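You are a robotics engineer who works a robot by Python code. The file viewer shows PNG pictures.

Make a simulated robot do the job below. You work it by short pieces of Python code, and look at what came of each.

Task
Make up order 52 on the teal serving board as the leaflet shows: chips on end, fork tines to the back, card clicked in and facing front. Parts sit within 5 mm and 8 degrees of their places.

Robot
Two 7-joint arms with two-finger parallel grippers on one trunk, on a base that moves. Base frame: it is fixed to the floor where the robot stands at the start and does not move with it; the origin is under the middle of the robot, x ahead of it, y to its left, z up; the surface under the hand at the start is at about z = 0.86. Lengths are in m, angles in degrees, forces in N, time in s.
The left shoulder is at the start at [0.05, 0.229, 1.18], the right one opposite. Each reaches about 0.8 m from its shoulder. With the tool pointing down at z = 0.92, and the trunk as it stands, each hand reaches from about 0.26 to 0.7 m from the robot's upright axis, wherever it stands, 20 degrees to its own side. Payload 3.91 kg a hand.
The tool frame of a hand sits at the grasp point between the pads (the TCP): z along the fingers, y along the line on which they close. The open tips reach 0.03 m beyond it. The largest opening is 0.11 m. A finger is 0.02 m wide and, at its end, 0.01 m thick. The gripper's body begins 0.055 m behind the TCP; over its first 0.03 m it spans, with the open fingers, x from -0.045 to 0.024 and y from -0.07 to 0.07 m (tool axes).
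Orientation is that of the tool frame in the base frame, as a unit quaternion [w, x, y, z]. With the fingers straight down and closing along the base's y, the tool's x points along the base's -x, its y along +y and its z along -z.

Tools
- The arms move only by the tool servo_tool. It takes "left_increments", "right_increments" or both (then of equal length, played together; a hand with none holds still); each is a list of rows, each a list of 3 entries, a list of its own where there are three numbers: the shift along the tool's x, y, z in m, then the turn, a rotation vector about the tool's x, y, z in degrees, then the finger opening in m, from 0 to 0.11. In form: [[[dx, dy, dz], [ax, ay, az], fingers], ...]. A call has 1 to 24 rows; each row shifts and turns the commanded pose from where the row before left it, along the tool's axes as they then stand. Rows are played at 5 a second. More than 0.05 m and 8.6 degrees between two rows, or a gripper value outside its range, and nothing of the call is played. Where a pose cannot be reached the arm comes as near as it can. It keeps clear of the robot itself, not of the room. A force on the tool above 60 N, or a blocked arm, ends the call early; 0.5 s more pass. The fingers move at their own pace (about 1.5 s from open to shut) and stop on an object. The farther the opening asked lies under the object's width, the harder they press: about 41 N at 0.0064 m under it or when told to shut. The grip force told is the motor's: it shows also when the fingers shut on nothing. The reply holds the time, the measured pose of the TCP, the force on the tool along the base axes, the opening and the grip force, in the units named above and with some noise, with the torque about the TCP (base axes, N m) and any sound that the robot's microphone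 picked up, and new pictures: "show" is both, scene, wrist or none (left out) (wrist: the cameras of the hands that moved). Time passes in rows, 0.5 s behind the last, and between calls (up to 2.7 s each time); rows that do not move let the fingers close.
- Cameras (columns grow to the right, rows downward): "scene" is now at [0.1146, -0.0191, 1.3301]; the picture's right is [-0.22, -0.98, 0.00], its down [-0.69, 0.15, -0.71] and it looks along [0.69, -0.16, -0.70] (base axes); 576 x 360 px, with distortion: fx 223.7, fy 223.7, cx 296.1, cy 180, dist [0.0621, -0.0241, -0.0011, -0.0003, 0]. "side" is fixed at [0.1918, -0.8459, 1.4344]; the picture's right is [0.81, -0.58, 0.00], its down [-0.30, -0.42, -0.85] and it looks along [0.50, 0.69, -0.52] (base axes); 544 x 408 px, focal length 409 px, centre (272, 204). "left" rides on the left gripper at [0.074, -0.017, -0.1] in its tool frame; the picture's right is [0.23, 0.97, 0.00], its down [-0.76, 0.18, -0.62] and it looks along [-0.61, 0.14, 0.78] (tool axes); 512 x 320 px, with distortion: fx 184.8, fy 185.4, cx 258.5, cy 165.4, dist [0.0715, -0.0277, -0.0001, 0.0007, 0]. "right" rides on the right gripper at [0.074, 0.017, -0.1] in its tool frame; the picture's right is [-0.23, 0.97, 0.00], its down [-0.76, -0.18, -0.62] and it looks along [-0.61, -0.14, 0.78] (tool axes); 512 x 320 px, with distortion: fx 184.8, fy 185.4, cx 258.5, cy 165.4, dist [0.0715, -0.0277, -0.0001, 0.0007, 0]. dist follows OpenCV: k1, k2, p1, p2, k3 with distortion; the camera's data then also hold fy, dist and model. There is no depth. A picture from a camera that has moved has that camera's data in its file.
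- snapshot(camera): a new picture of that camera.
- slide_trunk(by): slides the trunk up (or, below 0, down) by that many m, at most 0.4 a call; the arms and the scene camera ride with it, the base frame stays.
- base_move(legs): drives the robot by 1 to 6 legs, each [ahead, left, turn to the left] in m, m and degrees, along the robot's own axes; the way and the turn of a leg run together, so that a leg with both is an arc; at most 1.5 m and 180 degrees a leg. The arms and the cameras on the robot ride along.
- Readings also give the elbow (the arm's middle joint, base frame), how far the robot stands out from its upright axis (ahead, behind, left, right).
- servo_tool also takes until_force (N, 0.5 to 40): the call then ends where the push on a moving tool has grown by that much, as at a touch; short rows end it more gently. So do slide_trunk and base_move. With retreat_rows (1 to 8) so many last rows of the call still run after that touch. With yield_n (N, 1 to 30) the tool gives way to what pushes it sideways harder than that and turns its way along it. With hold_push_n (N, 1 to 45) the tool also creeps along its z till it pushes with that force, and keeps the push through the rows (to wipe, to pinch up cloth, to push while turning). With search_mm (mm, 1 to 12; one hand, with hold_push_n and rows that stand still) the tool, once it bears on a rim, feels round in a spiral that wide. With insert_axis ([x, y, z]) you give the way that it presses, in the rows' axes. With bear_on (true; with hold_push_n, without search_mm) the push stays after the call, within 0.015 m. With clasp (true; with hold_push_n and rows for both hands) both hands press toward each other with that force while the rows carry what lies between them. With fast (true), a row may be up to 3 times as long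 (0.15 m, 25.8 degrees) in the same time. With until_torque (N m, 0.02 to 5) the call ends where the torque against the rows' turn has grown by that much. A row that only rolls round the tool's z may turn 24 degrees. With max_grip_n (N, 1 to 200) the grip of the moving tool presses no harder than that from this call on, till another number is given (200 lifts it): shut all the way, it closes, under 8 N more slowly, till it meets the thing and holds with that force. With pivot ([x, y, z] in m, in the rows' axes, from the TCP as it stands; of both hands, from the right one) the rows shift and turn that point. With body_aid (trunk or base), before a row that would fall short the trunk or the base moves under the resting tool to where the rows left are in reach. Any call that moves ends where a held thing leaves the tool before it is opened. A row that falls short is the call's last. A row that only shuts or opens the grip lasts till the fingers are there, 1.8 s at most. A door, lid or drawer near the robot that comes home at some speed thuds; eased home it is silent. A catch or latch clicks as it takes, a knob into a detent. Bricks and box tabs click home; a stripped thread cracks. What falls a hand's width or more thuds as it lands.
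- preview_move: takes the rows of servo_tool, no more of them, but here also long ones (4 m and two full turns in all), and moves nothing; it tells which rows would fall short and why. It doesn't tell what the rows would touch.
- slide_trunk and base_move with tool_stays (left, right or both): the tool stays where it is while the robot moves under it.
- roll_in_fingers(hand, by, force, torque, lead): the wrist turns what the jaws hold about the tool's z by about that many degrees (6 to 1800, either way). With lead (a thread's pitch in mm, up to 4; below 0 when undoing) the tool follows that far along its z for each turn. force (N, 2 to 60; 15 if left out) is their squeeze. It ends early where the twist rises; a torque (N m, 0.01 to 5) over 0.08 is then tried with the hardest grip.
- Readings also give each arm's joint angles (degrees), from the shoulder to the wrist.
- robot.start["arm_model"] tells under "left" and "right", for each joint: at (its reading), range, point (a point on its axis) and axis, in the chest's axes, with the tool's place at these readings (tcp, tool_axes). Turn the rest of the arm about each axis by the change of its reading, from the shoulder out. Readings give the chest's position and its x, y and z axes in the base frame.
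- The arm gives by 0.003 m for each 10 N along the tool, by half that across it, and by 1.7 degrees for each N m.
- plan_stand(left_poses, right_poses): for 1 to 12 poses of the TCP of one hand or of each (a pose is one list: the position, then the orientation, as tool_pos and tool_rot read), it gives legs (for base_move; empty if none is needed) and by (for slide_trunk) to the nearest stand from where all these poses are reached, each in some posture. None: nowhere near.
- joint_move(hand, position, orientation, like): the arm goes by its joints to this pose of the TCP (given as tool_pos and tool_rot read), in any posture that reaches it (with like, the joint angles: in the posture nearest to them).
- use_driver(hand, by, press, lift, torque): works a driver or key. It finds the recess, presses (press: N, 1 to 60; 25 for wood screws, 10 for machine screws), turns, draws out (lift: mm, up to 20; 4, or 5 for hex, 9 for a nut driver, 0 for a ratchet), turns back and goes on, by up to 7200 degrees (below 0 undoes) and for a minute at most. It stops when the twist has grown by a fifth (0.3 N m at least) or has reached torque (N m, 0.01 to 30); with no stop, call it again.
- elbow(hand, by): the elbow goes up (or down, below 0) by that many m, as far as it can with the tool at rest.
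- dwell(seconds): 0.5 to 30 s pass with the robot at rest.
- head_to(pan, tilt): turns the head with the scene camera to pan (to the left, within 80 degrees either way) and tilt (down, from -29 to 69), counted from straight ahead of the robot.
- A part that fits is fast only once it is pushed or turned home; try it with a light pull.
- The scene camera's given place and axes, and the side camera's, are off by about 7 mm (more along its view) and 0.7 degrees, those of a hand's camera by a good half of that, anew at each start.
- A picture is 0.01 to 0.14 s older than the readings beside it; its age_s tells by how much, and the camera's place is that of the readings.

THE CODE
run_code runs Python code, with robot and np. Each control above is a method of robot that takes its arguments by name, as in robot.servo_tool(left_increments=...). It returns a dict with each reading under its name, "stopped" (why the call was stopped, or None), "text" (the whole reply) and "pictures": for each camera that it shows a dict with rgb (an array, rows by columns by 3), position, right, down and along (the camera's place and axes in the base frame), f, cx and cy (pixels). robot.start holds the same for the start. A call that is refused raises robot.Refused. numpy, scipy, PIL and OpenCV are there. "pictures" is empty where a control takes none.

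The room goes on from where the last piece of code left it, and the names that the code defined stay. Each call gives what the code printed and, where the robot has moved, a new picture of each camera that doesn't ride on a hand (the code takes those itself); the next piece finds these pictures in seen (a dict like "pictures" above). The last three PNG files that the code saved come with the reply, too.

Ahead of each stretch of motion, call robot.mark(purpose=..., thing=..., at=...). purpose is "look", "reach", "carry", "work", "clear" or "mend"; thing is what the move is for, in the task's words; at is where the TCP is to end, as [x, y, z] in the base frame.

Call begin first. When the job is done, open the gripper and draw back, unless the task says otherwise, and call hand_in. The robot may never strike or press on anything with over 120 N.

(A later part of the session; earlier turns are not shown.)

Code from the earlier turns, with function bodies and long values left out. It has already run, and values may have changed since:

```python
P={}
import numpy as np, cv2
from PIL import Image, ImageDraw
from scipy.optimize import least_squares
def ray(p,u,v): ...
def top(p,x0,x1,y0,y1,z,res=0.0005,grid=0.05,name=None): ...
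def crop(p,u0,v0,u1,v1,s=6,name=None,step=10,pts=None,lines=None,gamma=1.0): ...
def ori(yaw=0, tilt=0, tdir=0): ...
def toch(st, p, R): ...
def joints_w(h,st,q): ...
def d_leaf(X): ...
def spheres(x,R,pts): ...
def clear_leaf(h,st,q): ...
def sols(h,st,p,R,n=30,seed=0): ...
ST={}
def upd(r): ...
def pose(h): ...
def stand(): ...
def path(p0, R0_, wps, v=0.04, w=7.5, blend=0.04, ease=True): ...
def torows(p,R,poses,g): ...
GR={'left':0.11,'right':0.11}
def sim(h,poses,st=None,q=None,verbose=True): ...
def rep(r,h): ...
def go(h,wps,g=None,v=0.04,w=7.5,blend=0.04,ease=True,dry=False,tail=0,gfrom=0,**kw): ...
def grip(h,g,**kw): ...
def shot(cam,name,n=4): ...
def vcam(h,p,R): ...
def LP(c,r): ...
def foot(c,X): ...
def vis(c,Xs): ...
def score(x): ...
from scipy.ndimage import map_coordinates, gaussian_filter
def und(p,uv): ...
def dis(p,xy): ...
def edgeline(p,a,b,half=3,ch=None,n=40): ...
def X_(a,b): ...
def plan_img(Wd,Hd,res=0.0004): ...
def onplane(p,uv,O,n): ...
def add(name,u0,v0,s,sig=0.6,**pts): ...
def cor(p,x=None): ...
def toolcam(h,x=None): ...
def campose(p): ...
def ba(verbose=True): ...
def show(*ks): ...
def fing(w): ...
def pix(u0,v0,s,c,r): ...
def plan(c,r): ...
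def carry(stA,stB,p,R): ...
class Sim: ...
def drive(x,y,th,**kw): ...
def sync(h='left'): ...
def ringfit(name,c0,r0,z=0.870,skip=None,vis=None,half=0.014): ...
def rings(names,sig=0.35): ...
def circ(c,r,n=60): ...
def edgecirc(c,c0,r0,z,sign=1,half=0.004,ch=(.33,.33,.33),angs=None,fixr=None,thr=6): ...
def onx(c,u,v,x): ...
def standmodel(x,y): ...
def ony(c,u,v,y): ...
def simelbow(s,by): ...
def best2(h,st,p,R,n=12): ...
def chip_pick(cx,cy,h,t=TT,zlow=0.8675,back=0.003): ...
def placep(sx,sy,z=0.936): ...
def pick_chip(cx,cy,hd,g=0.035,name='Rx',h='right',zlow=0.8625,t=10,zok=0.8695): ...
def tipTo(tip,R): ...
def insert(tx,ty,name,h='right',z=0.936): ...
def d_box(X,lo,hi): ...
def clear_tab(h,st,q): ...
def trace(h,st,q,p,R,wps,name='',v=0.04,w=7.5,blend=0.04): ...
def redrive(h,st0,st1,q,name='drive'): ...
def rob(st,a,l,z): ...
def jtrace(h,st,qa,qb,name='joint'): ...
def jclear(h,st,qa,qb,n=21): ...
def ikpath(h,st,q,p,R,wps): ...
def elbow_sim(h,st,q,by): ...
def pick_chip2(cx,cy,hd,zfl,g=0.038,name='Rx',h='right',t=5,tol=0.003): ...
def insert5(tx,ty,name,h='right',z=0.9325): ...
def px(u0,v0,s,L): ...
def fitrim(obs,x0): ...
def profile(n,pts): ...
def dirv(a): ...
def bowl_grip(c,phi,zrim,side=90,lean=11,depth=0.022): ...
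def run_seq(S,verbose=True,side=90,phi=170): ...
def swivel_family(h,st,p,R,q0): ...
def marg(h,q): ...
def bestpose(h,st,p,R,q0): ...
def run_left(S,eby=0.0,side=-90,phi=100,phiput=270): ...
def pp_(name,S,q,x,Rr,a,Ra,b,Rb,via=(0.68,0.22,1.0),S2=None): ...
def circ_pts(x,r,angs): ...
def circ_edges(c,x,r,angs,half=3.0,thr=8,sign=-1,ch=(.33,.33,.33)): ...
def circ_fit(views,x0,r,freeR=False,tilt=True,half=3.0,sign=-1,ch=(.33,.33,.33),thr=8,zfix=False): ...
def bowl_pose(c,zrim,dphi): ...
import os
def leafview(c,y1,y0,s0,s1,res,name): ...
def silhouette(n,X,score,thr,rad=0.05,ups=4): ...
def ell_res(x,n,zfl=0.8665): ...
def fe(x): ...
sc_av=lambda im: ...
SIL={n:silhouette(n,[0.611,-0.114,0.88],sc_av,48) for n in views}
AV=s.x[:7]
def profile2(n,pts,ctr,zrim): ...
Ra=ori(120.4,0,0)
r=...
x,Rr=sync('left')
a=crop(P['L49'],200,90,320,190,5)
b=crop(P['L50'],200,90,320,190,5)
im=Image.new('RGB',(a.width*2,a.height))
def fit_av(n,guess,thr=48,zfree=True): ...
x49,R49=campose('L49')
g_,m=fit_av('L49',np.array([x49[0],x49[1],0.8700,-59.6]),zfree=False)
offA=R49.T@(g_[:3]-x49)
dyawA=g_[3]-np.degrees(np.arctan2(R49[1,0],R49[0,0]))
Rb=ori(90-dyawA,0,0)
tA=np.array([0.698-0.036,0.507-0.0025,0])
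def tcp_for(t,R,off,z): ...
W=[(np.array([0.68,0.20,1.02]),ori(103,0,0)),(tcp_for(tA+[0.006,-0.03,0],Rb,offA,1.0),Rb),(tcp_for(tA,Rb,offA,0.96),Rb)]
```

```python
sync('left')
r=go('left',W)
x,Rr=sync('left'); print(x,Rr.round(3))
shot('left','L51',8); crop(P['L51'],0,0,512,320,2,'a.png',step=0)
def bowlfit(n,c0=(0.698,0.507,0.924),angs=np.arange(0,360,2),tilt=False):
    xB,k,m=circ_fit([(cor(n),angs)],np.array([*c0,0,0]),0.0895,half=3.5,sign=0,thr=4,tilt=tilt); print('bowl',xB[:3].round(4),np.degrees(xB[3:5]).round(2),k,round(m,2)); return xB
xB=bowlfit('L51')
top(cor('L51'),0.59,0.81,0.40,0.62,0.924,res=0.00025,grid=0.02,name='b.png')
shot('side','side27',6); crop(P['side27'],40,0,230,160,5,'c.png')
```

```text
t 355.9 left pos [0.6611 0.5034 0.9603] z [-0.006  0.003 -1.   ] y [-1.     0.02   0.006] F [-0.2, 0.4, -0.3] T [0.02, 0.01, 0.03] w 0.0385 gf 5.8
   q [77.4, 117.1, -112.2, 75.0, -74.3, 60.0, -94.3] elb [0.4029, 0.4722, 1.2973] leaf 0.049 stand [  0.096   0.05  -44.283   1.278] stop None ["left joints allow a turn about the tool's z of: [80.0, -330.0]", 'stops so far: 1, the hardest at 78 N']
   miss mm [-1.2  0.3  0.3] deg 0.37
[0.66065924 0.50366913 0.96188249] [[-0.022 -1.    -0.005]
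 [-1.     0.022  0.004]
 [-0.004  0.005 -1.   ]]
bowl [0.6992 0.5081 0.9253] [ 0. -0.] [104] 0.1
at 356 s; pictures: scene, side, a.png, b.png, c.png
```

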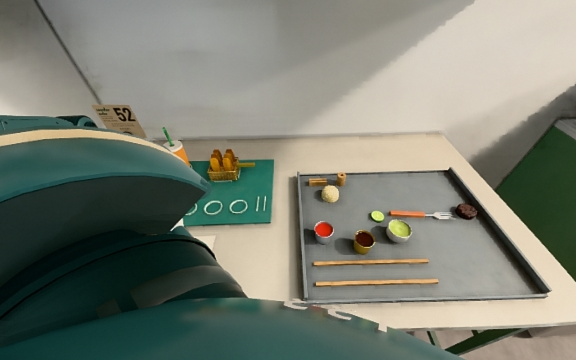

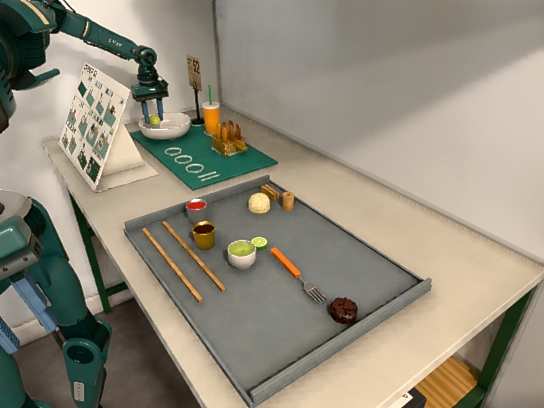

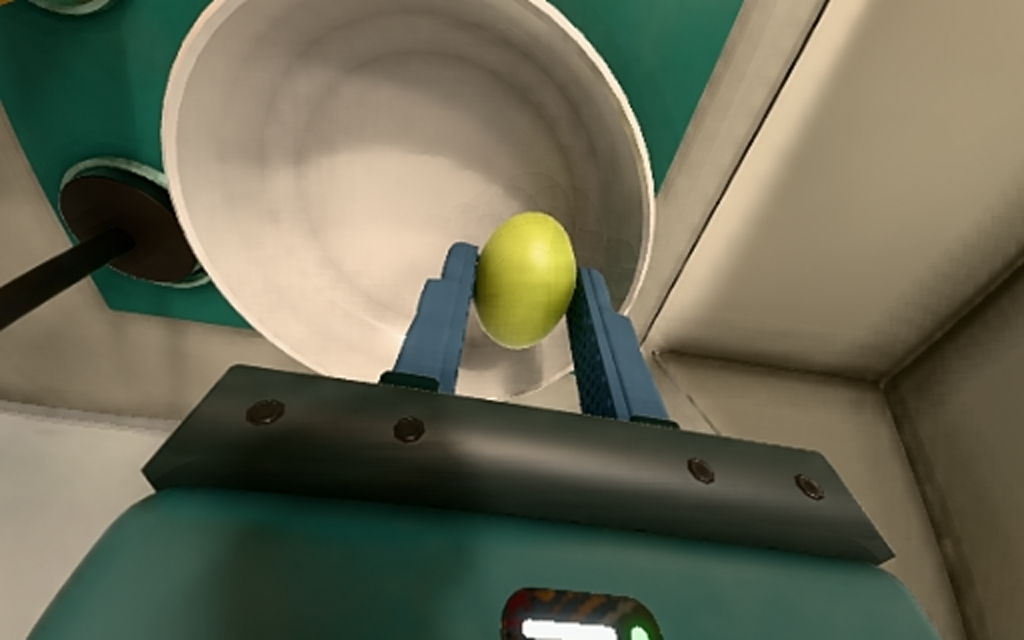

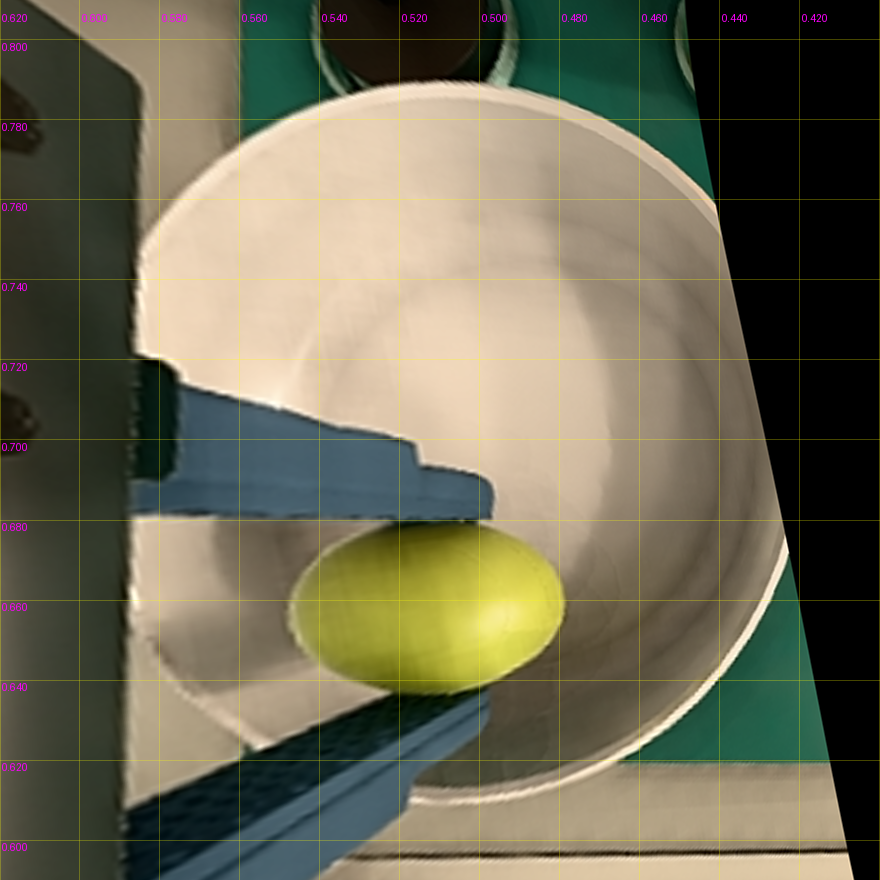

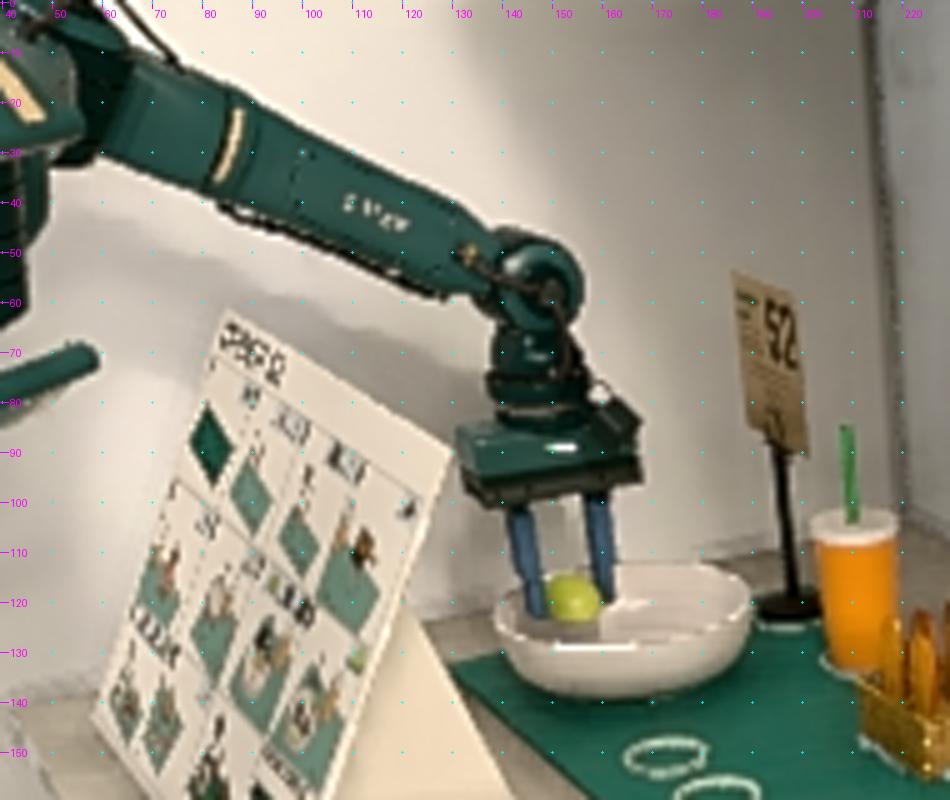

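```python
tA=np.array([0.6633,0.505,0])
sync('left')
r=go('left',[(tcp_for(tA,Rb,offA,0.945),Rb),(tcp_for(tA,Rb,offA,0.924),Rb)],v=0.01,until_force=2.0,blend=0.005)
x,Rr=sync('left'); shot('left','L52',6); xB=bowlfit('L52'); print('avocado - bowl',(x+Rr@offA-xB[:3]).round(4))
```

```text
t 358.0 left pos [0.6634 0.5047 0.9224] z [ 0.003 -0.006 -1.   ] y [-1.     0.021 -0.003] F [-0.1, 0.2, -0.1] T [0.02, -0.01, -0.02] w 0.0385 gf 6.8
   q [80.9, 112.9, -121.9, 70.5, -70.0, 53.9, -97.0] elb [0.42, 0.463, 1.2865] leaf 0.030 stand [  0.096   0.05  -44.283   1.278] stop None ["left joints allow a turn about the tool's z of: [70.0, -280.0]", 'stops so far: 1, the hardest at 78 N']
   miss mm [-0.2  1.1 -1.6] deg 0.36
bowl [0.6992 0.5089 0.9245] [ 0. -0.] [88] 0.19
avocado - bowl [-0.0353 -0.0032 -0.0293]
at 358 s; pictures: scene, side
```

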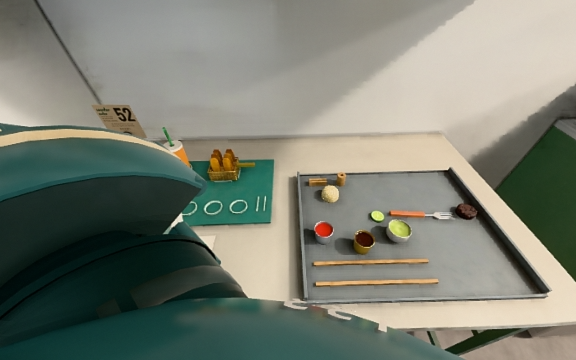

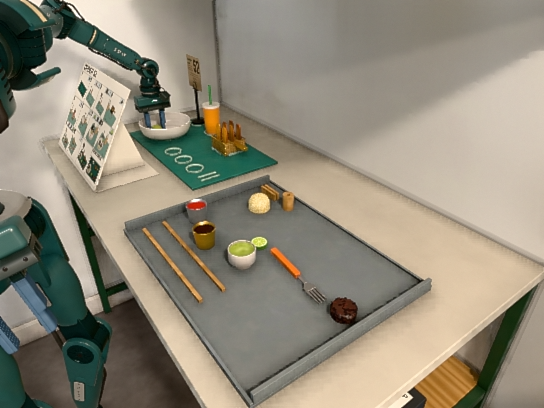

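```python
x,Rr=sync('left')
r=go('left',[(x+[-0.0003,0.0003,-0.017],Rb)],v=0.0025,until_force=2.0)
x,Rr=sync('left'); print(x); shot('left','L53',6); xB=bowlfit('L53'); print('avocado - bowl',(x+Rr@offA-xB[:3]).round(4))
crop(P['L53'],160,50,380,210,4,'a.png')
```

```text
t 359.9 left pos [0.6641 0.5037 0.916 ] z [ 0.003 -0.006 -1.   ] y [-1.     0.021 -0.003] F [0.1, 0.7, -0.1] T [0.0, 0.01, 0.01] w 0.0385 gf 6.1
   q [81.7, 111.9, -124.2, 69.6, -68.8, 52.4, -97.5] elb [0.4255, 0.4603, 1.2797] leaf 0.026 stand [  0.096   0.05  -44.283   1.278] stop stopped in row 7 (left hand): the force on the tool changed by as much as was asked; the commanded pose now lies on the row's line, as far along as the tool got ["left joints allow a turn about the tool's z of: [70.0, -280.0]", 'stops so far: 1, the hardest at 78 N', "stopped in row 7 (left hand): the force on the tool changed by as much as was asked; the commanded pose now lies on the row's line, as far along as the tool got"]
   miss mm [ 0.3 -1.   9.7] deg 0.36
[0.66380842 0.50325698 0.91500641]
bowl [0.6988 0.5084 0.9247] [ 0. -0.] [86] 0.18
avocado - bowl [-0.0352 -0.0038 -0.0378]
at 360 s; pictures: scene, side, a.png
```

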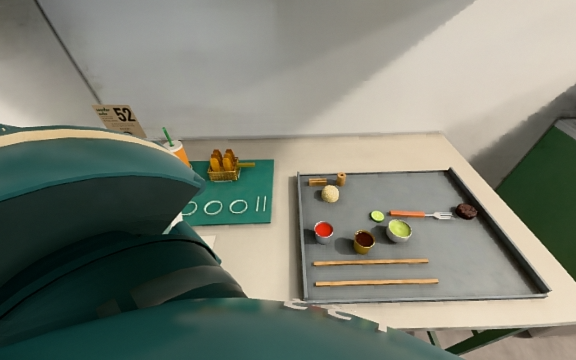

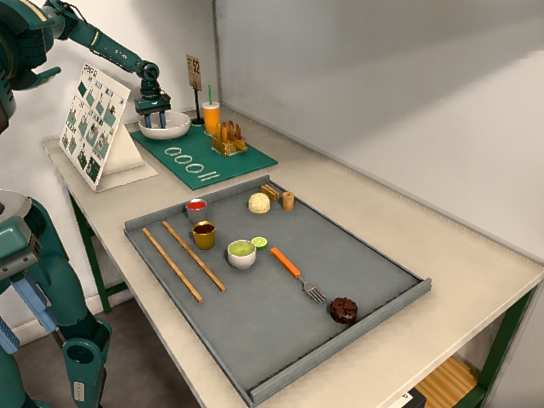

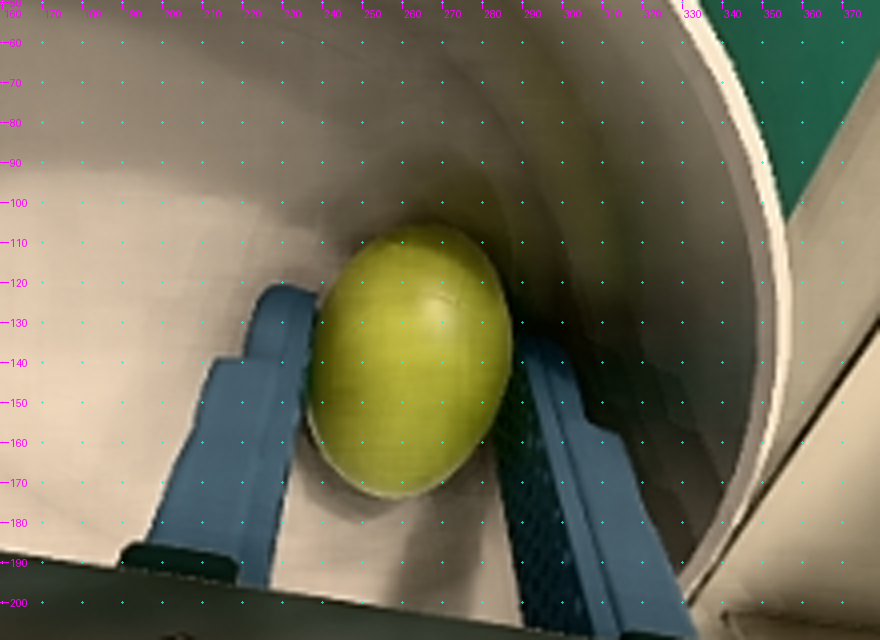

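```python
robot.mark(purpose='clear',thing='avocado',at=[0.664,0.503,0.965])
rows=[[[0,0,-0.0007],[0,0,0],0.046],[[0,0,-0.0007],[0,0,0],0.046],[[0,0,0],[0,0,0],0.046]]
r=upd(robot.servo_tool(left_increments=rows)); GR['left']=0.046; rep(r,'left')
x,Rr=sync('left')
if r['left_width']>0.044: r=go('left',[(x+[0,0,0.05],None)],v=0.015)
x,Rr=sync('left'); shot('left','L54',8); xB=bowlfit('L54')
g_,m=fit_av('L54',np.array([0.6635,0.5045,xB[2]-0.0365,-90]),zfree=False,thr=45); print('avocado',(g_[:3]-xB[:3]).round(4),g_[3].round(1),m)
crop(P['L54'],60,0,380,220,3,'a.png',pts=SIL['L54'])
```

```text
t 360.8 left pos [0.6657 0.5034 0.9164] z [-0.004 -0.004 -1.   ] y [-1.     0.023  0.004] F [2.4, -0.9, 0.2] T [0.02, -0.07, 0.01] w 0.046 gf 0.1
   q [81.5, 111.7, -123.9, 69.4, -68.7, 53.1, -97.5] elb [0.4236, 0.4612, 1.2828] leaf 0.028 stand [  0.096   0.05  -44.283   1.278] stop None ["left joints allow a turn about the tool's z of: [70.0, -280.0]", 'stops so far: 1, the hardest at 78 N']
t 362.2 left pos [0.6635 0.5046 0.9655] z [-0.006 -0.003 -1.   ] y [-1.     0.023  0.006] F [-0.2, 0.0, -0.4] T [0.0, 0.02, 0.02] w 0.0466 gf 0.1
   q [75.6, 116.5, -111.2, 74.1, -72.3, 60.0, -95.5] elb [0.4065, 0.4666, 1.3026] leaf 0.053 stand [  0.096   0.05  -44.283   1.278] stop None ["left joints allow a turn about the tool's z of: [70.0, -330.0]", 'stops so far: 1, the hardest at 78 N']
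   miss mm [-0.5  2.  -1.2] deg 0.20
bowl [0.6974 0.5084 0.9245] [ 0. -0.] [113] 0.2
avocado [-0.0354 -0.0033 -0.0365] -86.3 0.00039788131948933
at 362 s; pictures: scene, side, a.png
```

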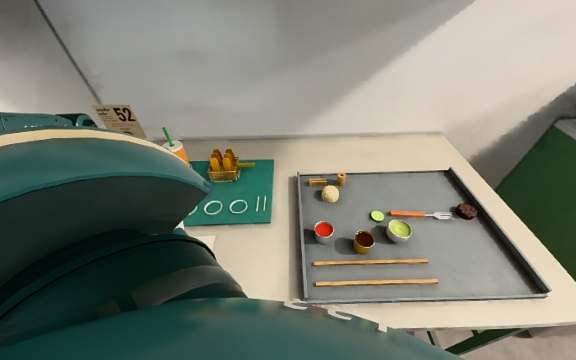

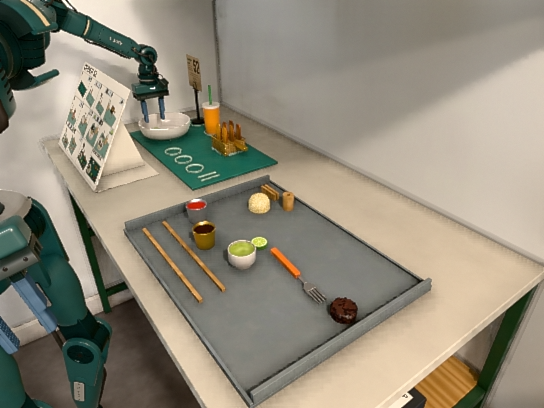

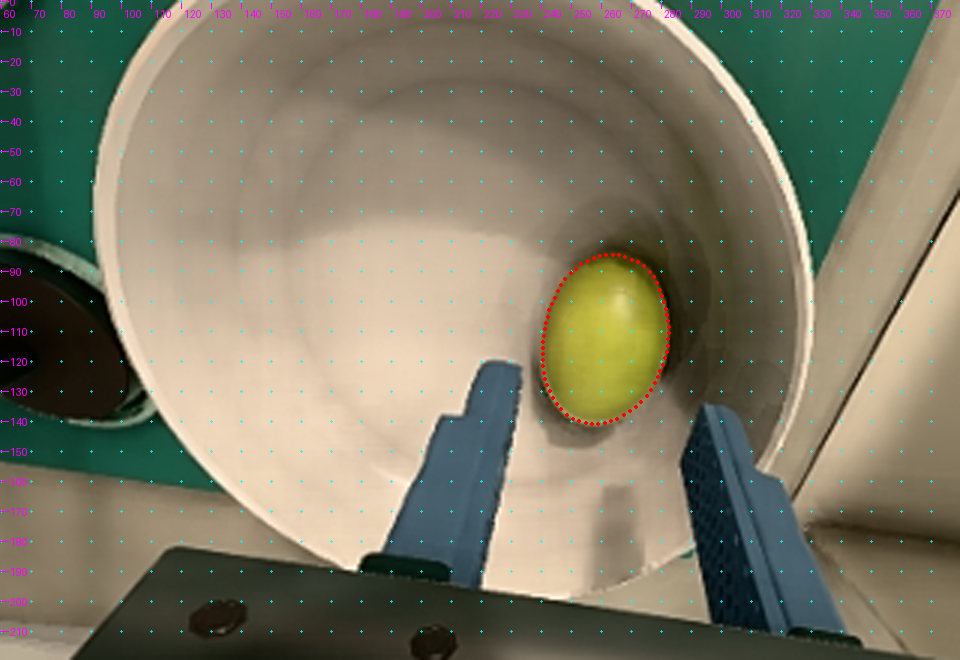

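```python
im=np.array(leafview(cor('L2'),0.36,0.245,0.0,0.085,0.0001,'tmp.png')).astype(float); os.remove('tmp.png')
sub=im[500:605,210:340]; m=((sub[...,1]-sub[...,2])>55).astype(np.uint8)
cs_,_=cv2.findContours(m,cv2.RETR_EXTERNAL,cv2.CHAIN_APPROX_NONE); print('plan avocado ellipse',cv2.fitEllipse(max(cs_,key=len)))
print('plan row angle',np.degrees(np.arctan2(677-665,1000-85)))
top(cor('L54'),0.62,0.70,0.455,0.555,0.889,res=0.000125,grid=0.01,name='a.png')
top(cor('side24'),0.56,0.68,-0.55,-0.41,0.885,res=0.0002,grid=0.01,name='b.png')
x,Rr=sync('left'); Rp=ori(90,0,0)
W=[(np.array([0.67,0.46,1.01]),Rp),(np.array([0.68,0.20,1.02]),Rp),(np.array([0.616,-0.265,0.965]),Rp)]
go('left',W,dry=True)
```

```text
plan avocado ellipse ((65.24876403808594, 52.94921875), (64.06956481933594, 88.50933837890625), 91.98676300048828)
plan row angle 0.7513769830242889
sim n 22 err 0.0000 marg 28 leaf 0.053 q [  74.   17.  -83.   53. -104.   83.   -9.] elbow [0.549 0.025 1.198]
every row is in reach
at 362 s; pictures: scene, side, a.png, b.png
```

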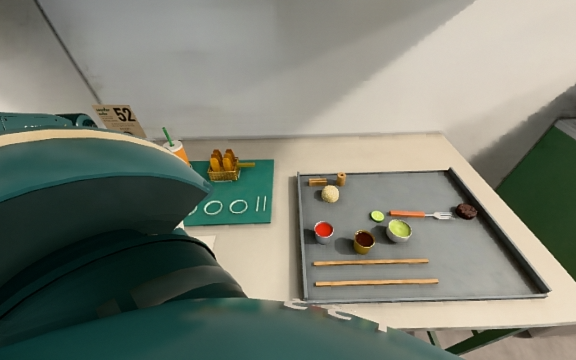

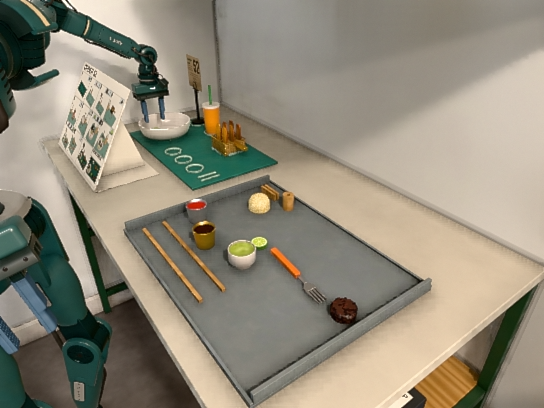

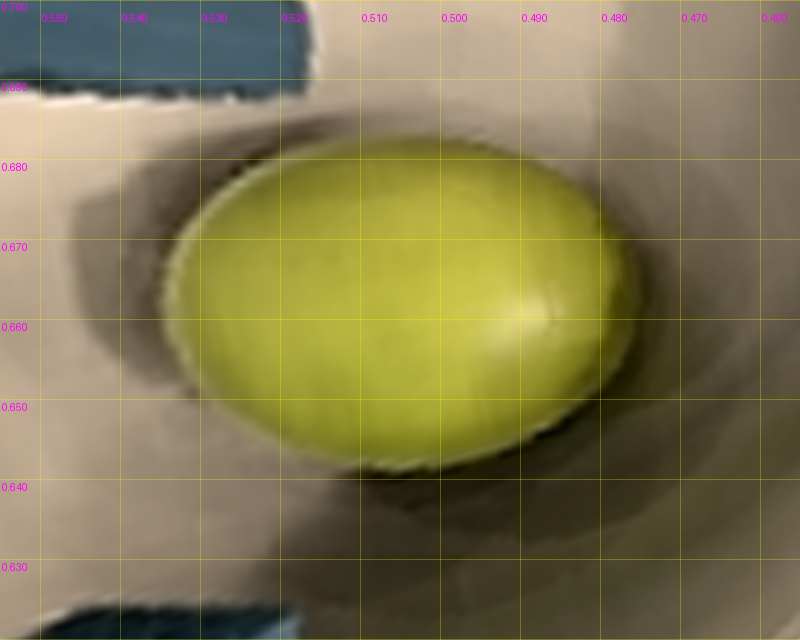

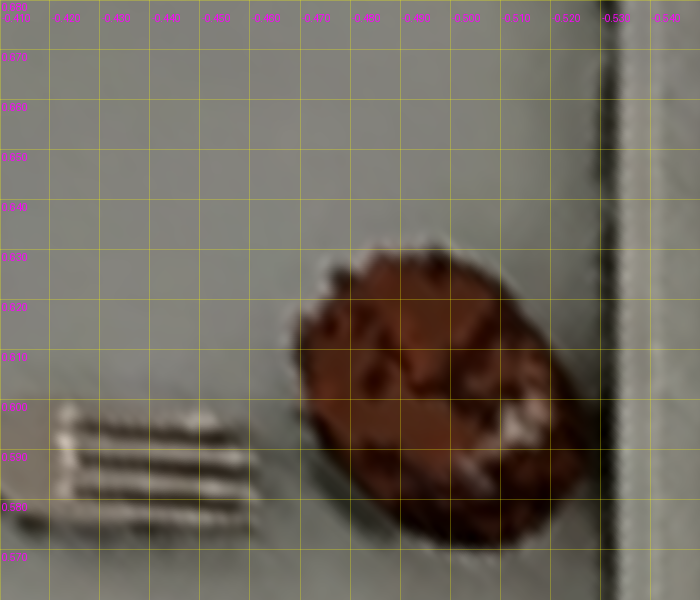

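```python
im=np.array(leafview(cor('L2'),0.36,0.245,0.0,0.085,0.0001,'tmp.png')).astype(float); os.remove('tmp.png')
g=im[...,0]
def edge_line(p0,p1,sign):
    pts=[]; d=np.array(p1,float)-p0; n=np.array([-d[1],d[0]])/np.linalg.norm(d)
    for t in np.linspace(0.05,0.95,60):
        p=np.array(p0)+t*d; s=np.arange(-12,12,0.25); Q=p+s[:,None]*n
        v=map_coordinates(gaussian_filter(g,1.5),[Q[:,1],Q[:,0]],order=1); gr=np.abs(np.gradient(v)); pts.append(Q[gr.argmax()])
    pts=np.array(pts); vx,vy,x0,y0=cv2.fitLine(pts.astype(np.float32),cv2.DIST_HUBER,0,0.01,0.01).ravel(); return np.cross([x0,y0,1],[x0+vx,y0+vy,1])
Lt=edge_line((130,150),(995,141),1); Lb=edge_line((85,677),(1000,665),1); Ll=edge_line((81,260),(85,677),1); Lr=edge_line((995,141),(1000,665),1)
cn=np.array([np.cross(a,b) for a,b in [(Lt,Ll),(Lt,Lr),(Lb,Lr),(Lb,Ll)]]); cn=cn[:,:2]/cn[:,2:]; print(cn.round(1))
Wd,Hh=915,526
Hm=cv2.getPerspectiveTransform(cn.astype(np.float32),np.float32([[0,0],[Wd,0],[Wd,Hh],[0,Hh]])); pl=cv2.warpPerspective(im,Hm,(Wd,Hh),flags=cv2.INTER_CUBIC)
def mom(w,u0,v0):
    jj,ii=np.meshgrid(np.arange(w.shape[1]),np.arange(w.shape[0])); S=w.sum(); cu,cv=(w*jj).sum()/S,(w*ii).sum()/S
    a,b,c_=(w*(jj-cu)**2).sum()/S,(w*(jj-cu)*(ii-cv)).sum()/S,(w*(ii-cv)**2).sum()/S
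    return round(cu+u0,1),round(cv+v0,1),'uu %.0f uv %.1f vv %.0f'%(a,b,c_),'angle(right end up +) %.1f'%(-0.5*np.degrees(np.arctan2(2*b,a-c_)))
for lo,hi in [(25,60),(35,70),(15,45)]:
    print('avo',mom(np.clip((pl[350:460,125:255,1]-pl[350:460,125:255,2]-lo)/(hi-lo),0,1),125,350),'| green',mom(np.clip((pl[360:480,400:520,1]-pl[360:480,400:520,2]-lo)/(hi-lo),0,1),400,360))
print('red',mom(np.clip((pl[360:480,675:795,0]-pl[360:480,675:795,1]-30)/50,0,1),675,360))
print('rice',mom(np.clip((70-pl[250:372,70:190].mean(2))/30,0,1),70,250))
print('lime',mom(np.clip((pl[255:345,195:285,1]-pl[255:345,195:285,2]-30)/30,0,1),195,255))
Image.fromarray(pl.clip(0,255).astype(np.uint8)).crop((0,160,400,526)).resize((1200,1098),Image.BICUBIC).save('a.png')
```

```text
[[  74.6  146.1]
 [ 996.4  139.9]
 [1001.6  666.2]
 [  82.1  677.5]]
avo (np.float64(192.2), np.float64(404.6), 'uu 605 uv 17.7 vv 350', 'angle(right end up +) -3.9') | green (np.float64(457.6), np.float64(420.6), 'uu 564 uv 19.1 vv 554', 'angle(right end up +) -37.4')
avo (np.float64(192.3), np.float64(404.7), 'uu 522 uv 12.2 vv 288', 'angle(right end up +) -3.0') | green (np.float64(457.5), np.float64(420.5), 'uu 499 uv 12.9 vv 486', 'angle(right end up +) -31.7')
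avo (np.float64(191.9), np.float64(405.5), 'uu 895 uv -21.0 vv 580', 'angle(right end up +) 3.8') | green (np.float64(457.7), np.float64(420.7), 'uu 673 uv 28.9 vv 664', 'angle(right end up +) -40.6')
red (np.float64(731.0), np.float64(420.0), 'uu 358 uv 2.5 vv 350', 'angle(right end up +) -15.7')
rice (np.float64(131.8), np.float64(312.9), 'uu 644 uv 3.9 vv 630', 'angle(right end up +) -15.3')
lime (np.float64(240.6), np.float64(302.2), 'uu 230 uv 9.2 vv 232', 'angle(right end up +) -47.4')
at 362 s; pictures: a.png
```

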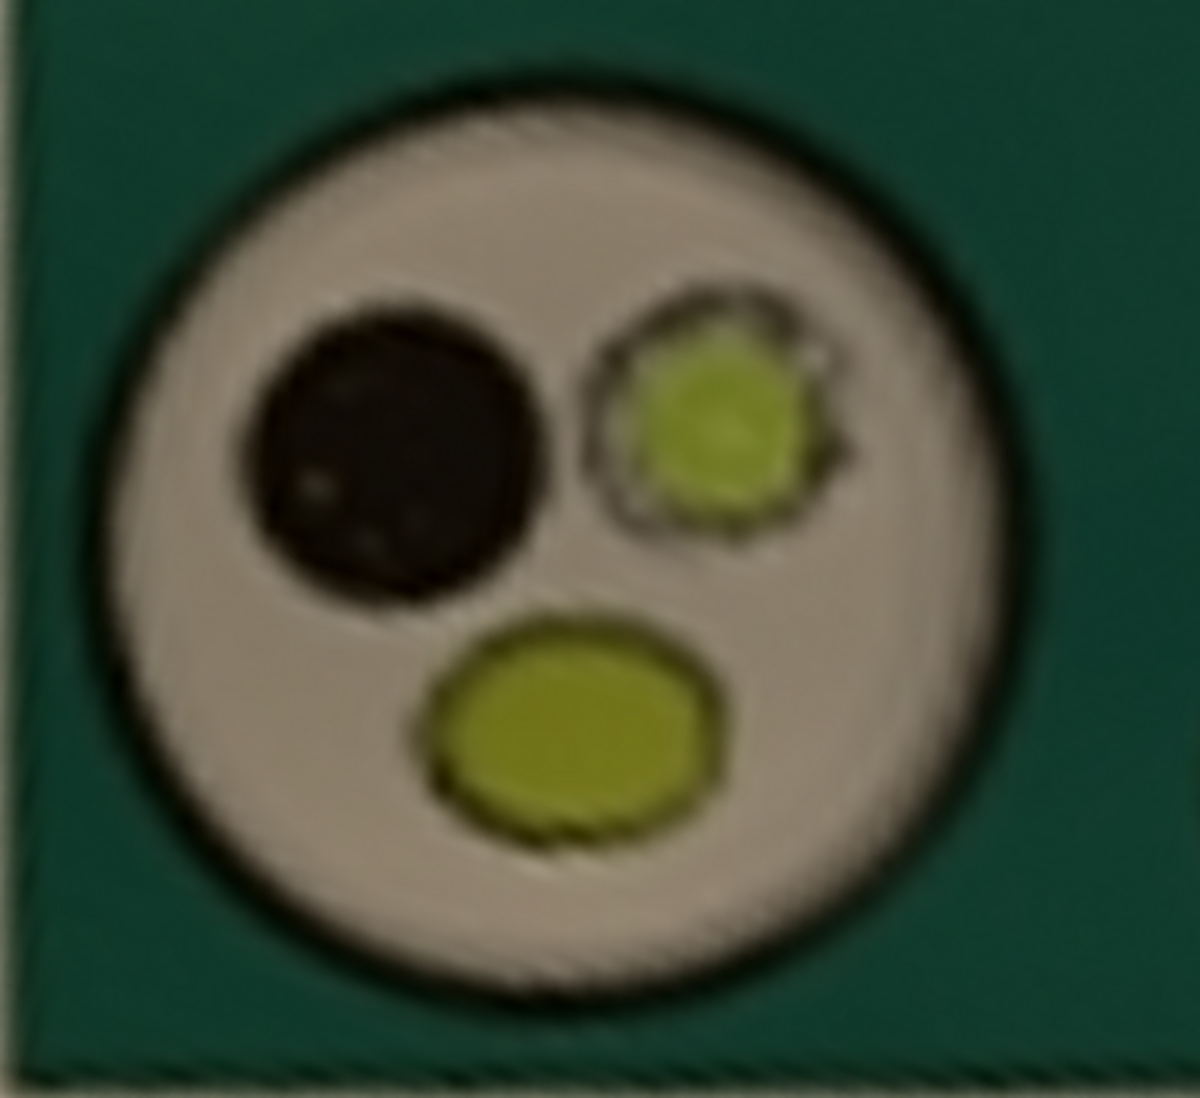

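```python
robot.mark(purpose='reach',thing='patty',at=[0.606,-0.495,0.905])
x,Rr=sync('left'); Rp=ori(90,0,0)
W=[(np.array([0.67,0.46,1.01]),Rp),(np.array([0.68,0.20,1.02]),Rp),(np.array([0.606,-0.27,0.965]),Rp)]
r=go('left',W,g=0.068,gfrom=2)
r=drive(0.096,stand()[1]-0.225,-44.5)
x,Rr=sync('left'); print(x)
shot('left','L55',8); crop(P['L55'],120,0,420,220,3,'a.png',gamma=0.7)
c=cor('L55'); c['rgb']=(255*(c['rgb']/255.)**0.7).astype(np.uint8)
top(c,0.55,0.66,-0.55,-0.43,0.885,res=0.00015,grid=0.01,name='b.png')
crop(P['side24'],320,288,370,332,16,'c.png',gamma=0.6)
```

```text
t 367.1 left pos [ 0.6052 -0.2718  0.9653] z [ 0.     0.003 -1.   ] y [-1.  0.  0.] F [0.3, 0.1, 0.5] T [0.05, 0.01, -0.02] w 0.0682 gf 0.1
   q [74.7, 15.0, -84.1, 52.6, -103.0, 82.7, -7.9] elb [0.5425, 0.0179, 1.1991] leaf 0.146 stand [  0.095   0.051 -44.283   1.277] stop None ["left joints allow a turn about the tool's z of: [160.0, -180.0]", 'stops so far: 1, the hardest at 78 N']
   miss mm [-0.8 -1.8  0.3] deg 0.16
t 369.4 left pos [ 0.6083 -0.4991  0.9657] z [ 0.001  0.001 -1.   ] y [-1.     0.001 -0.001] F [0.6, 0.0, -0.5] T [0.02, 0.05, 0.0] w 0.0682 gf 0.1
   q [74.7, 15.1, -84.1, 52.8, -103.1, 82.6, -7.9] elb [0.5482, -0.2076, 1.1989] leaf 0.329 stand [  0.1    -0.175 -44.38    1.276] stop None ['stops so far: 1, the hardest at 78 N']
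   xyh [0.1018, -0.1759, -44.5] out [0.68, 0.295, 0.356, 0.594]
[ 0.60836441 -0.49908642  0.96589704]
at 369 s; pictures: scene, side, a.png, b.png, c.png
```

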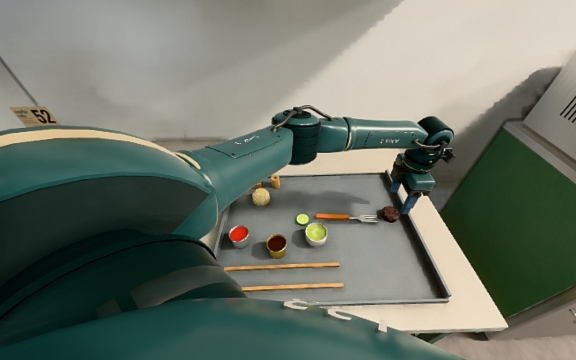

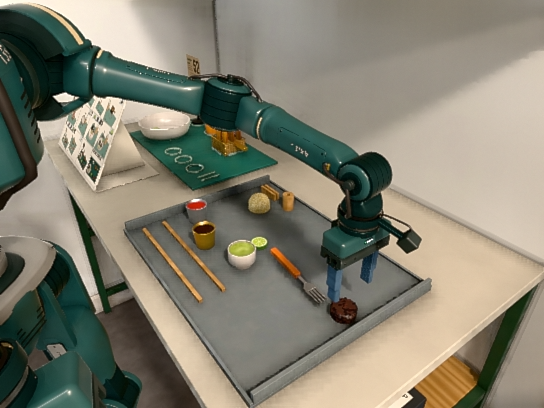

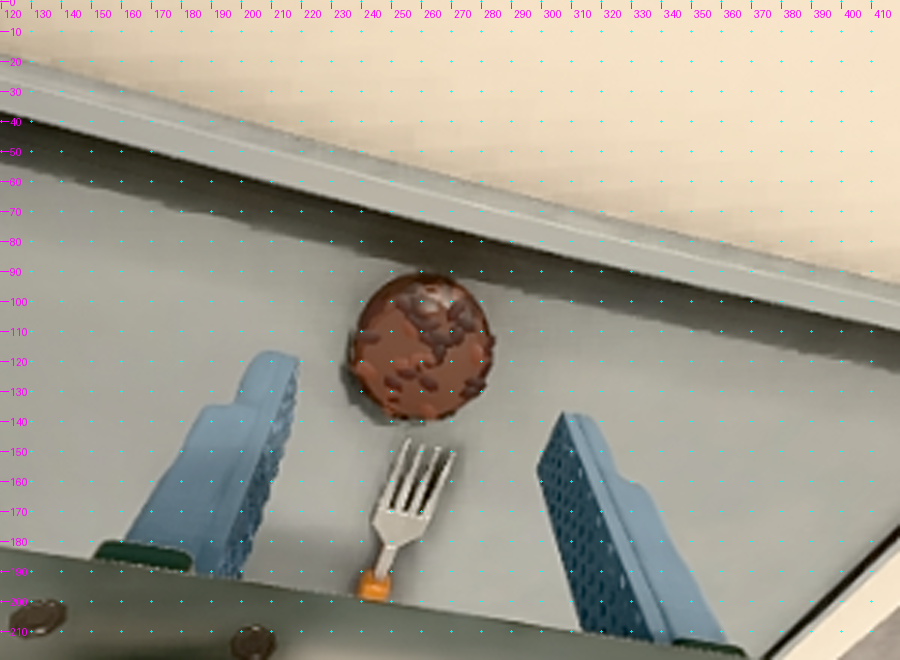

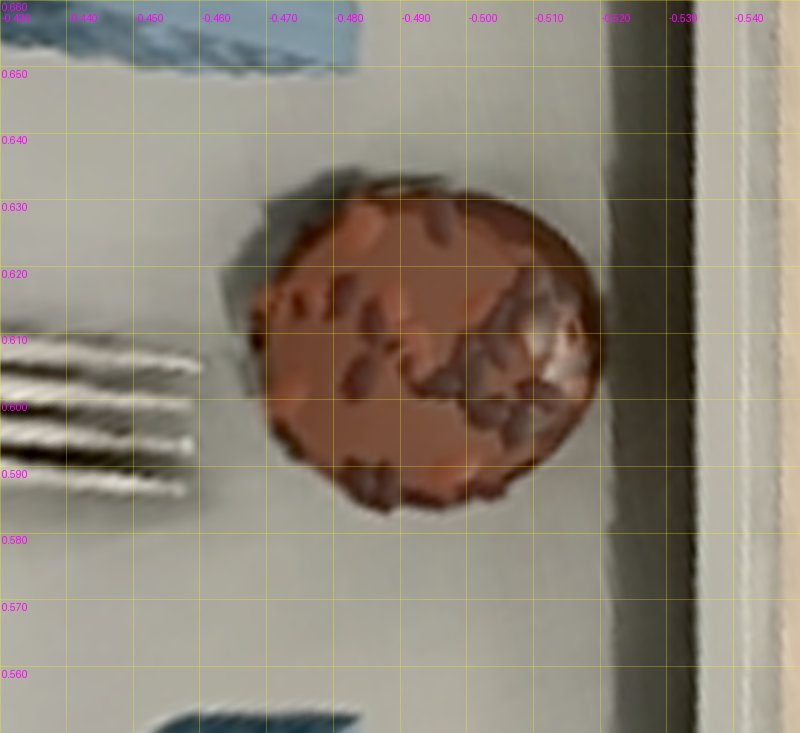

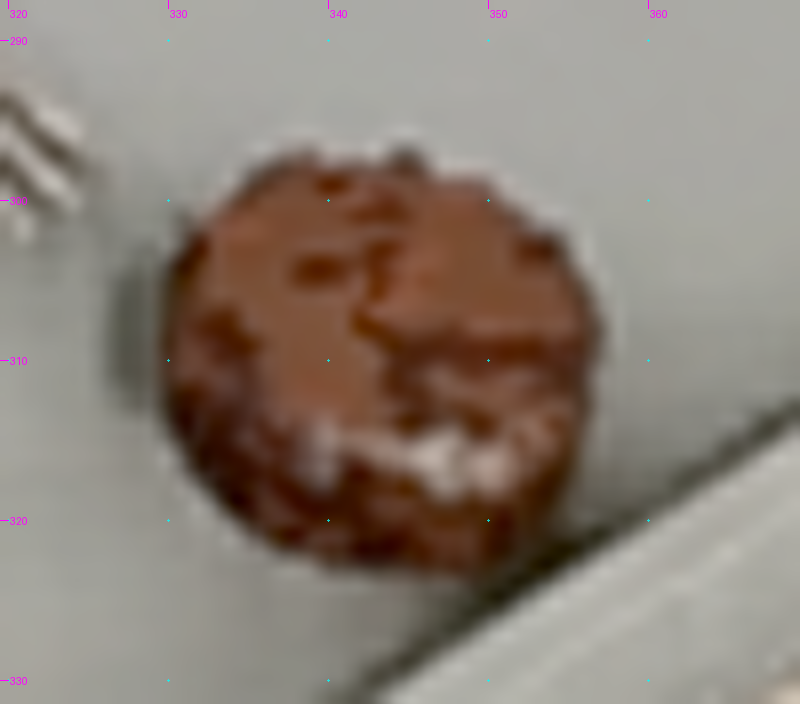

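```python
def cyl_res(n,cx,cy,z0,r,hh,e):
    c=cor(n); out=[]
    for u,v in SIL[n]:
        o,d=ray(c,u,v); t0=(z0+hh/2-o[2])/d[2]; X=o+(t0+np.linspace(-0.05,0.05,201))[:,None]*d
        a=np.hypot(X[:,0]-cx,X[:,1]-cy)-(r-e); b=X[:,2]-(z0+hh-e)
        sd=np.hypot(np.maximum(a,0),np.maximum(b,0))+np.minimum(np.maximum(a,b),0)-e
        sd=np.maximum(sd,z0-X[:,2]); out.append(sd.min())
    return np.array(out)
sc_pt=lambda im:(im[...,0]-im[...,1])/(im[...,0]+15)
for n in ('L55','side24'): SIL[n]=silhouette(n,[0.608,-0.493,0.885],sc_pt,0.2)
f=lambda y:np.r_[cyl_res('L55',y[0],y[1],0.8665,*y[2:5]),cyl_res('side24',y[0]+y[5],y[1]+y[6],0.8665,*y[2:5]),y[5:7]*0.5]
s=least_squares(f,[0.608,-0.493,0.024,0.025,0.005,0,0],loss='cauchy',f_scale=0.0005,x_scale=0.01,diff_step=1e-3,bounds=([0.59,-0.51,0.02,0.01,0.001,-0.01,-0.01],[0.63,-0.48,0.03,0.04,0.015,0.01,0.01])); PA=s.x; print(PA.round(4),np.median(np.abs(s.fun)))
a=crop(P['L55'],225,80,295,150,6,pts=SIL['L55']); b=crop(P['side24'],322,290,364,332,10,pts=SIL['side24'])
im=Image.new('RGB',(840,420)); im.paste(a,(0,0)); im.paste(b,(420,0)); im.save('a.png')
```

```text
[ 6.071e-01 -4.908e-01  2.430e-02  2.130e-02  8.800e-03 -1.000e-04
 -1.400e-03] 0.0003880318316669771
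at 369 s; pictures: a.png
```

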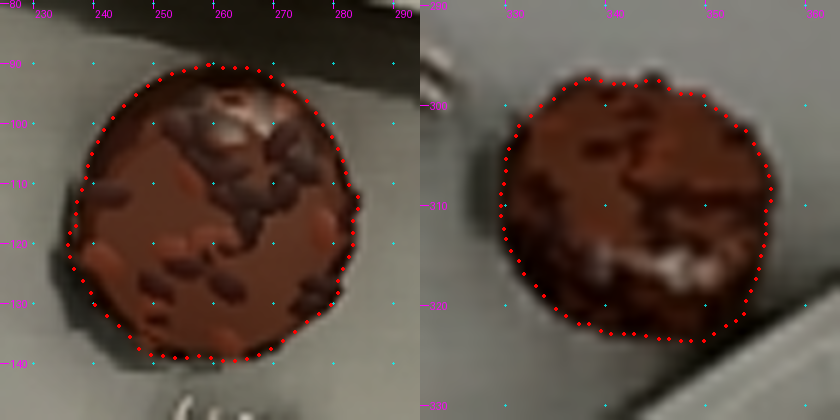

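```python
sync('left')
r=go('left',[(tipTo([PA[0],PA[1],0.90],Rp),Rp),(tipTo([PA[0],PA[1],0.885],Rp),Rp)],g=0.06,v=0.012,blend=0.005)
sync('left')
r=go('left',[(tipTo([PA[0],PA[1],0.871],Rp),Rp)],v=0.005,until_force=2.5)
x,Rr=sync('left'); print('tip',x+Rr@[0,0,0.03])
if not r['stopped']: r=grip('left',0.0,max_grip_n=5)
shot('left','L56',6); crop(P['L56'],180,60,340,200,6,'a.png',gamma=0.7)
```

```text
t 371.0 left pos [ 0.6071 -0.4915  0.9136] z [ 0.001  0.004 -1.   ] y [-1.     0.001 -0.001] F [0.7, -0.4, -0.4] T [-0.02, 0.0, 0.01] w 0.059 gf 0.1
   q [70.2, 13.9, -85.5, 49.2, -104.6, 77.4, -9.5] elb [0.5398, -0.2101, 1.1758] leaf 0.328 stand [  0.1    -0.174 -44.38    1.276] stop None ["left joints allow a turn about the tool's z of: [160.0, -180.0]", 'stops so far: 1, the hardest at 78 N']
   miss mm [ 0.  -0.7 -1.4] deg 0.27
t 372.2 left pos [ 0.6078 -0.4898  0.9021] z [-0.007 -0.001 -1.   ] y [-1.    -0.008  0.007] F [-0.6, 0.3, 0.0] T [0.01, 0.02, 0.01] w 0.0602 gf 0.0
   q [69.1, 13.6, -85.5, 47.9, -104.5, 76.1, -10.0] elb [0.5372, -0.2079, 1.1665] leaf 0.328 stand [  0.1    -0.174 -44.38    1.276] stop None ["left joints allow a turn about the tool's z of: [160.0, -180.0]", 'stops so far: 1, the hardest at 78 N']
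   miss mm [0.7 1.  1.1] deg 0.64
tip [ 0.60827414 -0.49079869  0.87218135]
t 374.1 left pos [ 0.6076 -0.4899  0.9021] z [-0.007 -0.001 -1.   ] y [-1.     0.001  0.007] F [0.8, -0.6, 0.3] T [0.03, 0.01, -0.02] w 0.0473 gf 5.4
   q [69.1, 13.5, -85.5, 47.9, -104.5, 76.1, -10.5] elb [0.5372, -0.2079, 1.1665] leaf 0.328 stand [  0.1    -0.174 -44.38    1.276] stop None ["left joints allow a turn about the tool's z of: [160.0, -180.0]", 'stops so far: 1, the hardest at 78 N']
at 374 s; pictures: scene, side, a.png
```

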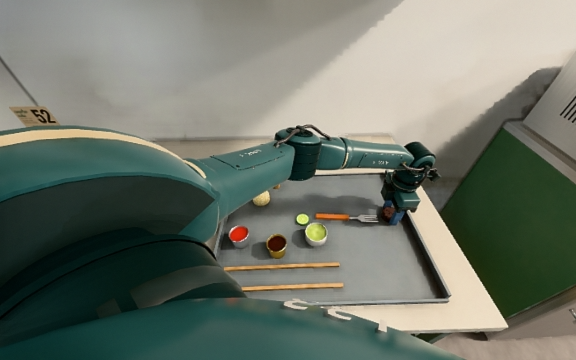

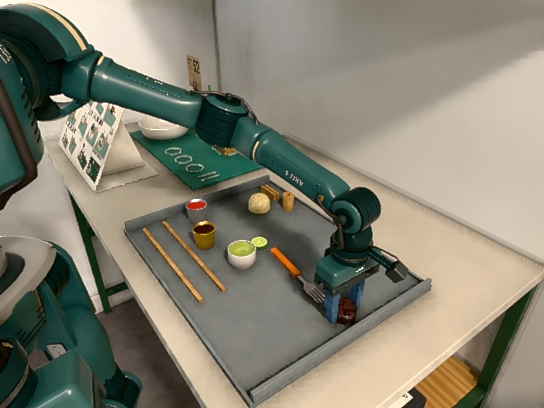

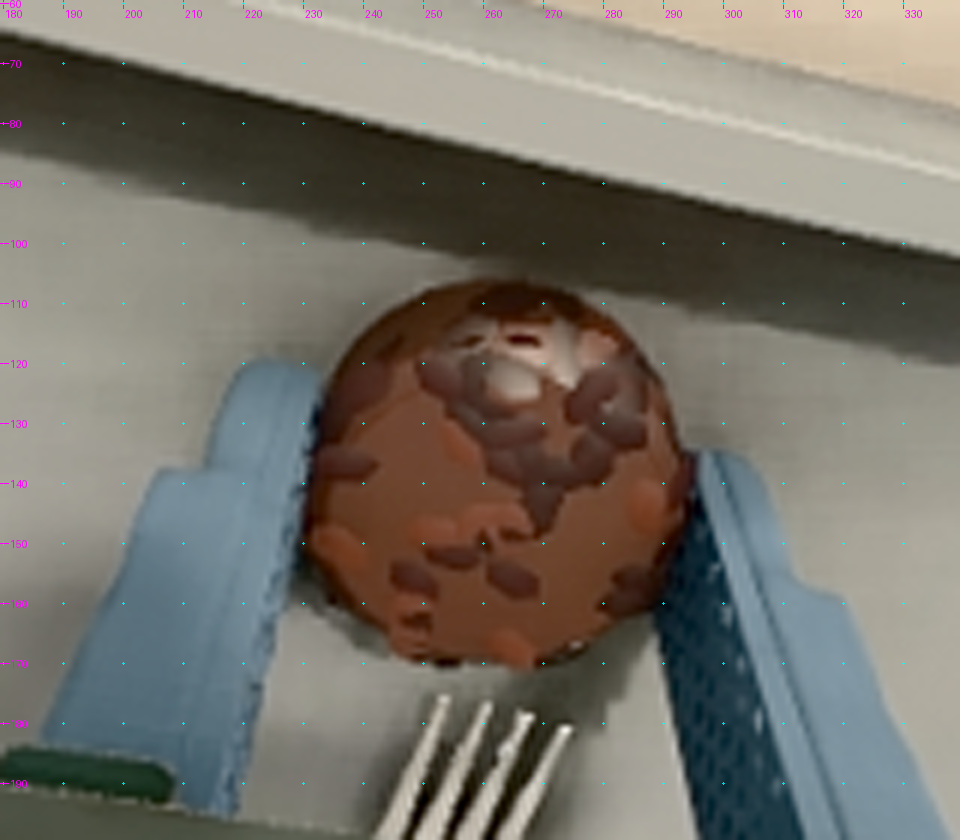

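```python
import inspect
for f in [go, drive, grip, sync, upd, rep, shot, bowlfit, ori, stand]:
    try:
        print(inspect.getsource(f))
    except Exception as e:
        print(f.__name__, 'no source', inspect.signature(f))
print(ST.keys() if hasattr(ST,'keys') else ST)
print(stand())
```

```text
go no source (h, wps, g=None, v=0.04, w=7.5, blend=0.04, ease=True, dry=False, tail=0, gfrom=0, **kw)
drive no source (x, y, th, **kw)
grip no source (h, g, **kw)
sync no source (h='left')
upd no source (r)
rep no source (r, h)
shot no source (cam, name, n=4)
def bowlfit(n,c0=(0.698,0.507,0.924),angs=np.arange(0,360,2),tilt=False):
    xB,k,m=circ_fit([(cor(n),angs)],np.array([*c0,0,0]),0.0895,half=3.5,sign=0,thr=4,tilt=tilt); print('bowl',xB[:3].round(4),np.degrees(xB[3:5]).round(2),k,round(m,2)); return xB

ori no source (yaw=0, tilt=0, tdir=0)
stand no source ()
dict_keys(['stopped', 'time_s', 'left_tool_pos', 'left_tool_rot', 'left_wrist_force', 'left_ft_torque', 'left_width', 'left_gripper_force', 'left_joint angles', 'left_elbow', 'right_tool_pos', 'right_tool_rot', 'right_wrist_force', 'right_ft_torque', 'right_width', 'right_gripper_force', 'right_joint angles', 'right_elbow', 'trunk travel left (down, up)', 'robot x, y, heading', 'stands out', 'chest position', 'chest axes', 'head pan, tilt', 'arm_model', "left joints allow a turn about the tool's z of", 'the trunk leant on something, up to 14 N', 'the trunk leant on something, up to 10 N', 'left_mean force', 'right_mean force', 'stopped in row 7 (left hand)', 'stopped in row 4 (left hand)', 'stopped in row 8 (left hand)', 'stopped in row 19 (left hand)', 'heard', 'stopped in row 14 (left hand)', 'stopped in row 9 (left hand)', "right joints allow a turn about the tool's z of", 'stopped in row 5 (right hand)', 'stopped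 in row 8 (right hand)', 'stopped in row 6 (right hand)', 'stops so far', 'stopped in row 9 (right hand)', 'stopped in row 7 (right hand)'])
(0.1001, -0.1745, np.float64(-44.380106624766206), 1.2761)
at 374 s; pictures: none, as the robot has not moved
```

```python
robot.mark(purpose='carry',thing='patty',at=[0.721,0.478,0.96])
sync('left')
print(ST['left_tool_pos'],ST['left_tool_rot'],ST['left_width'])
p0=np.array(ST['left_tool_pos'])
r=go('left',[(p0+np.array([0,0,0.03]),Rp),(p0+np.array([0,0.02,0.10]),Rp)],v=0.03)
shot('left','L57',2)
from PIL import Image
Image.fromarray(P['L57']['rgb']).resize((1024,640)).save('a.png')
print(ST['left_tool_pos'],ST['left_width'],ST['left_gripper_force'],ST['left_wrist_force'])
```

```text
[ 0.60780468 -0.49114958  0.90101863] [np.float64(-0.003364831185487319), np.float64(-0.7066861781275623), np.float64(0.7075176327893442), np.float64(0.001456999215949522)] 0.0473
t 375.5 left pos [ 0.6047 -0.4668  1.0029] z [ 0.    -0.003 -1.   ] y [-1.    -0.008  0.   ] F [0.0, -0.3, -0.5] T [0.03, -0.03, 0.0] w 0.0471 gf 4.6
   q [76.9, 23.8, -83.2, 67.7, -101.7, 86.7, -1.7] elb [0.5719, -0.1687, 1.21] leaf 0.318 stand [  0.1    -0.174 -44.38    1.276] stop None ["left joints allow a turn about the tool's z of: [170.0, -180.0]", 'stops so far: 1, the hardest at 78 N']
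   miss mm [-3.1  4.3  1.9] deg 0.51
[0.6047, -0.4668, 1.0029] 0.0471 4.6 [0.0, -0.3, -0.5]
at 375 s; pictures: scene, side, a.png
```

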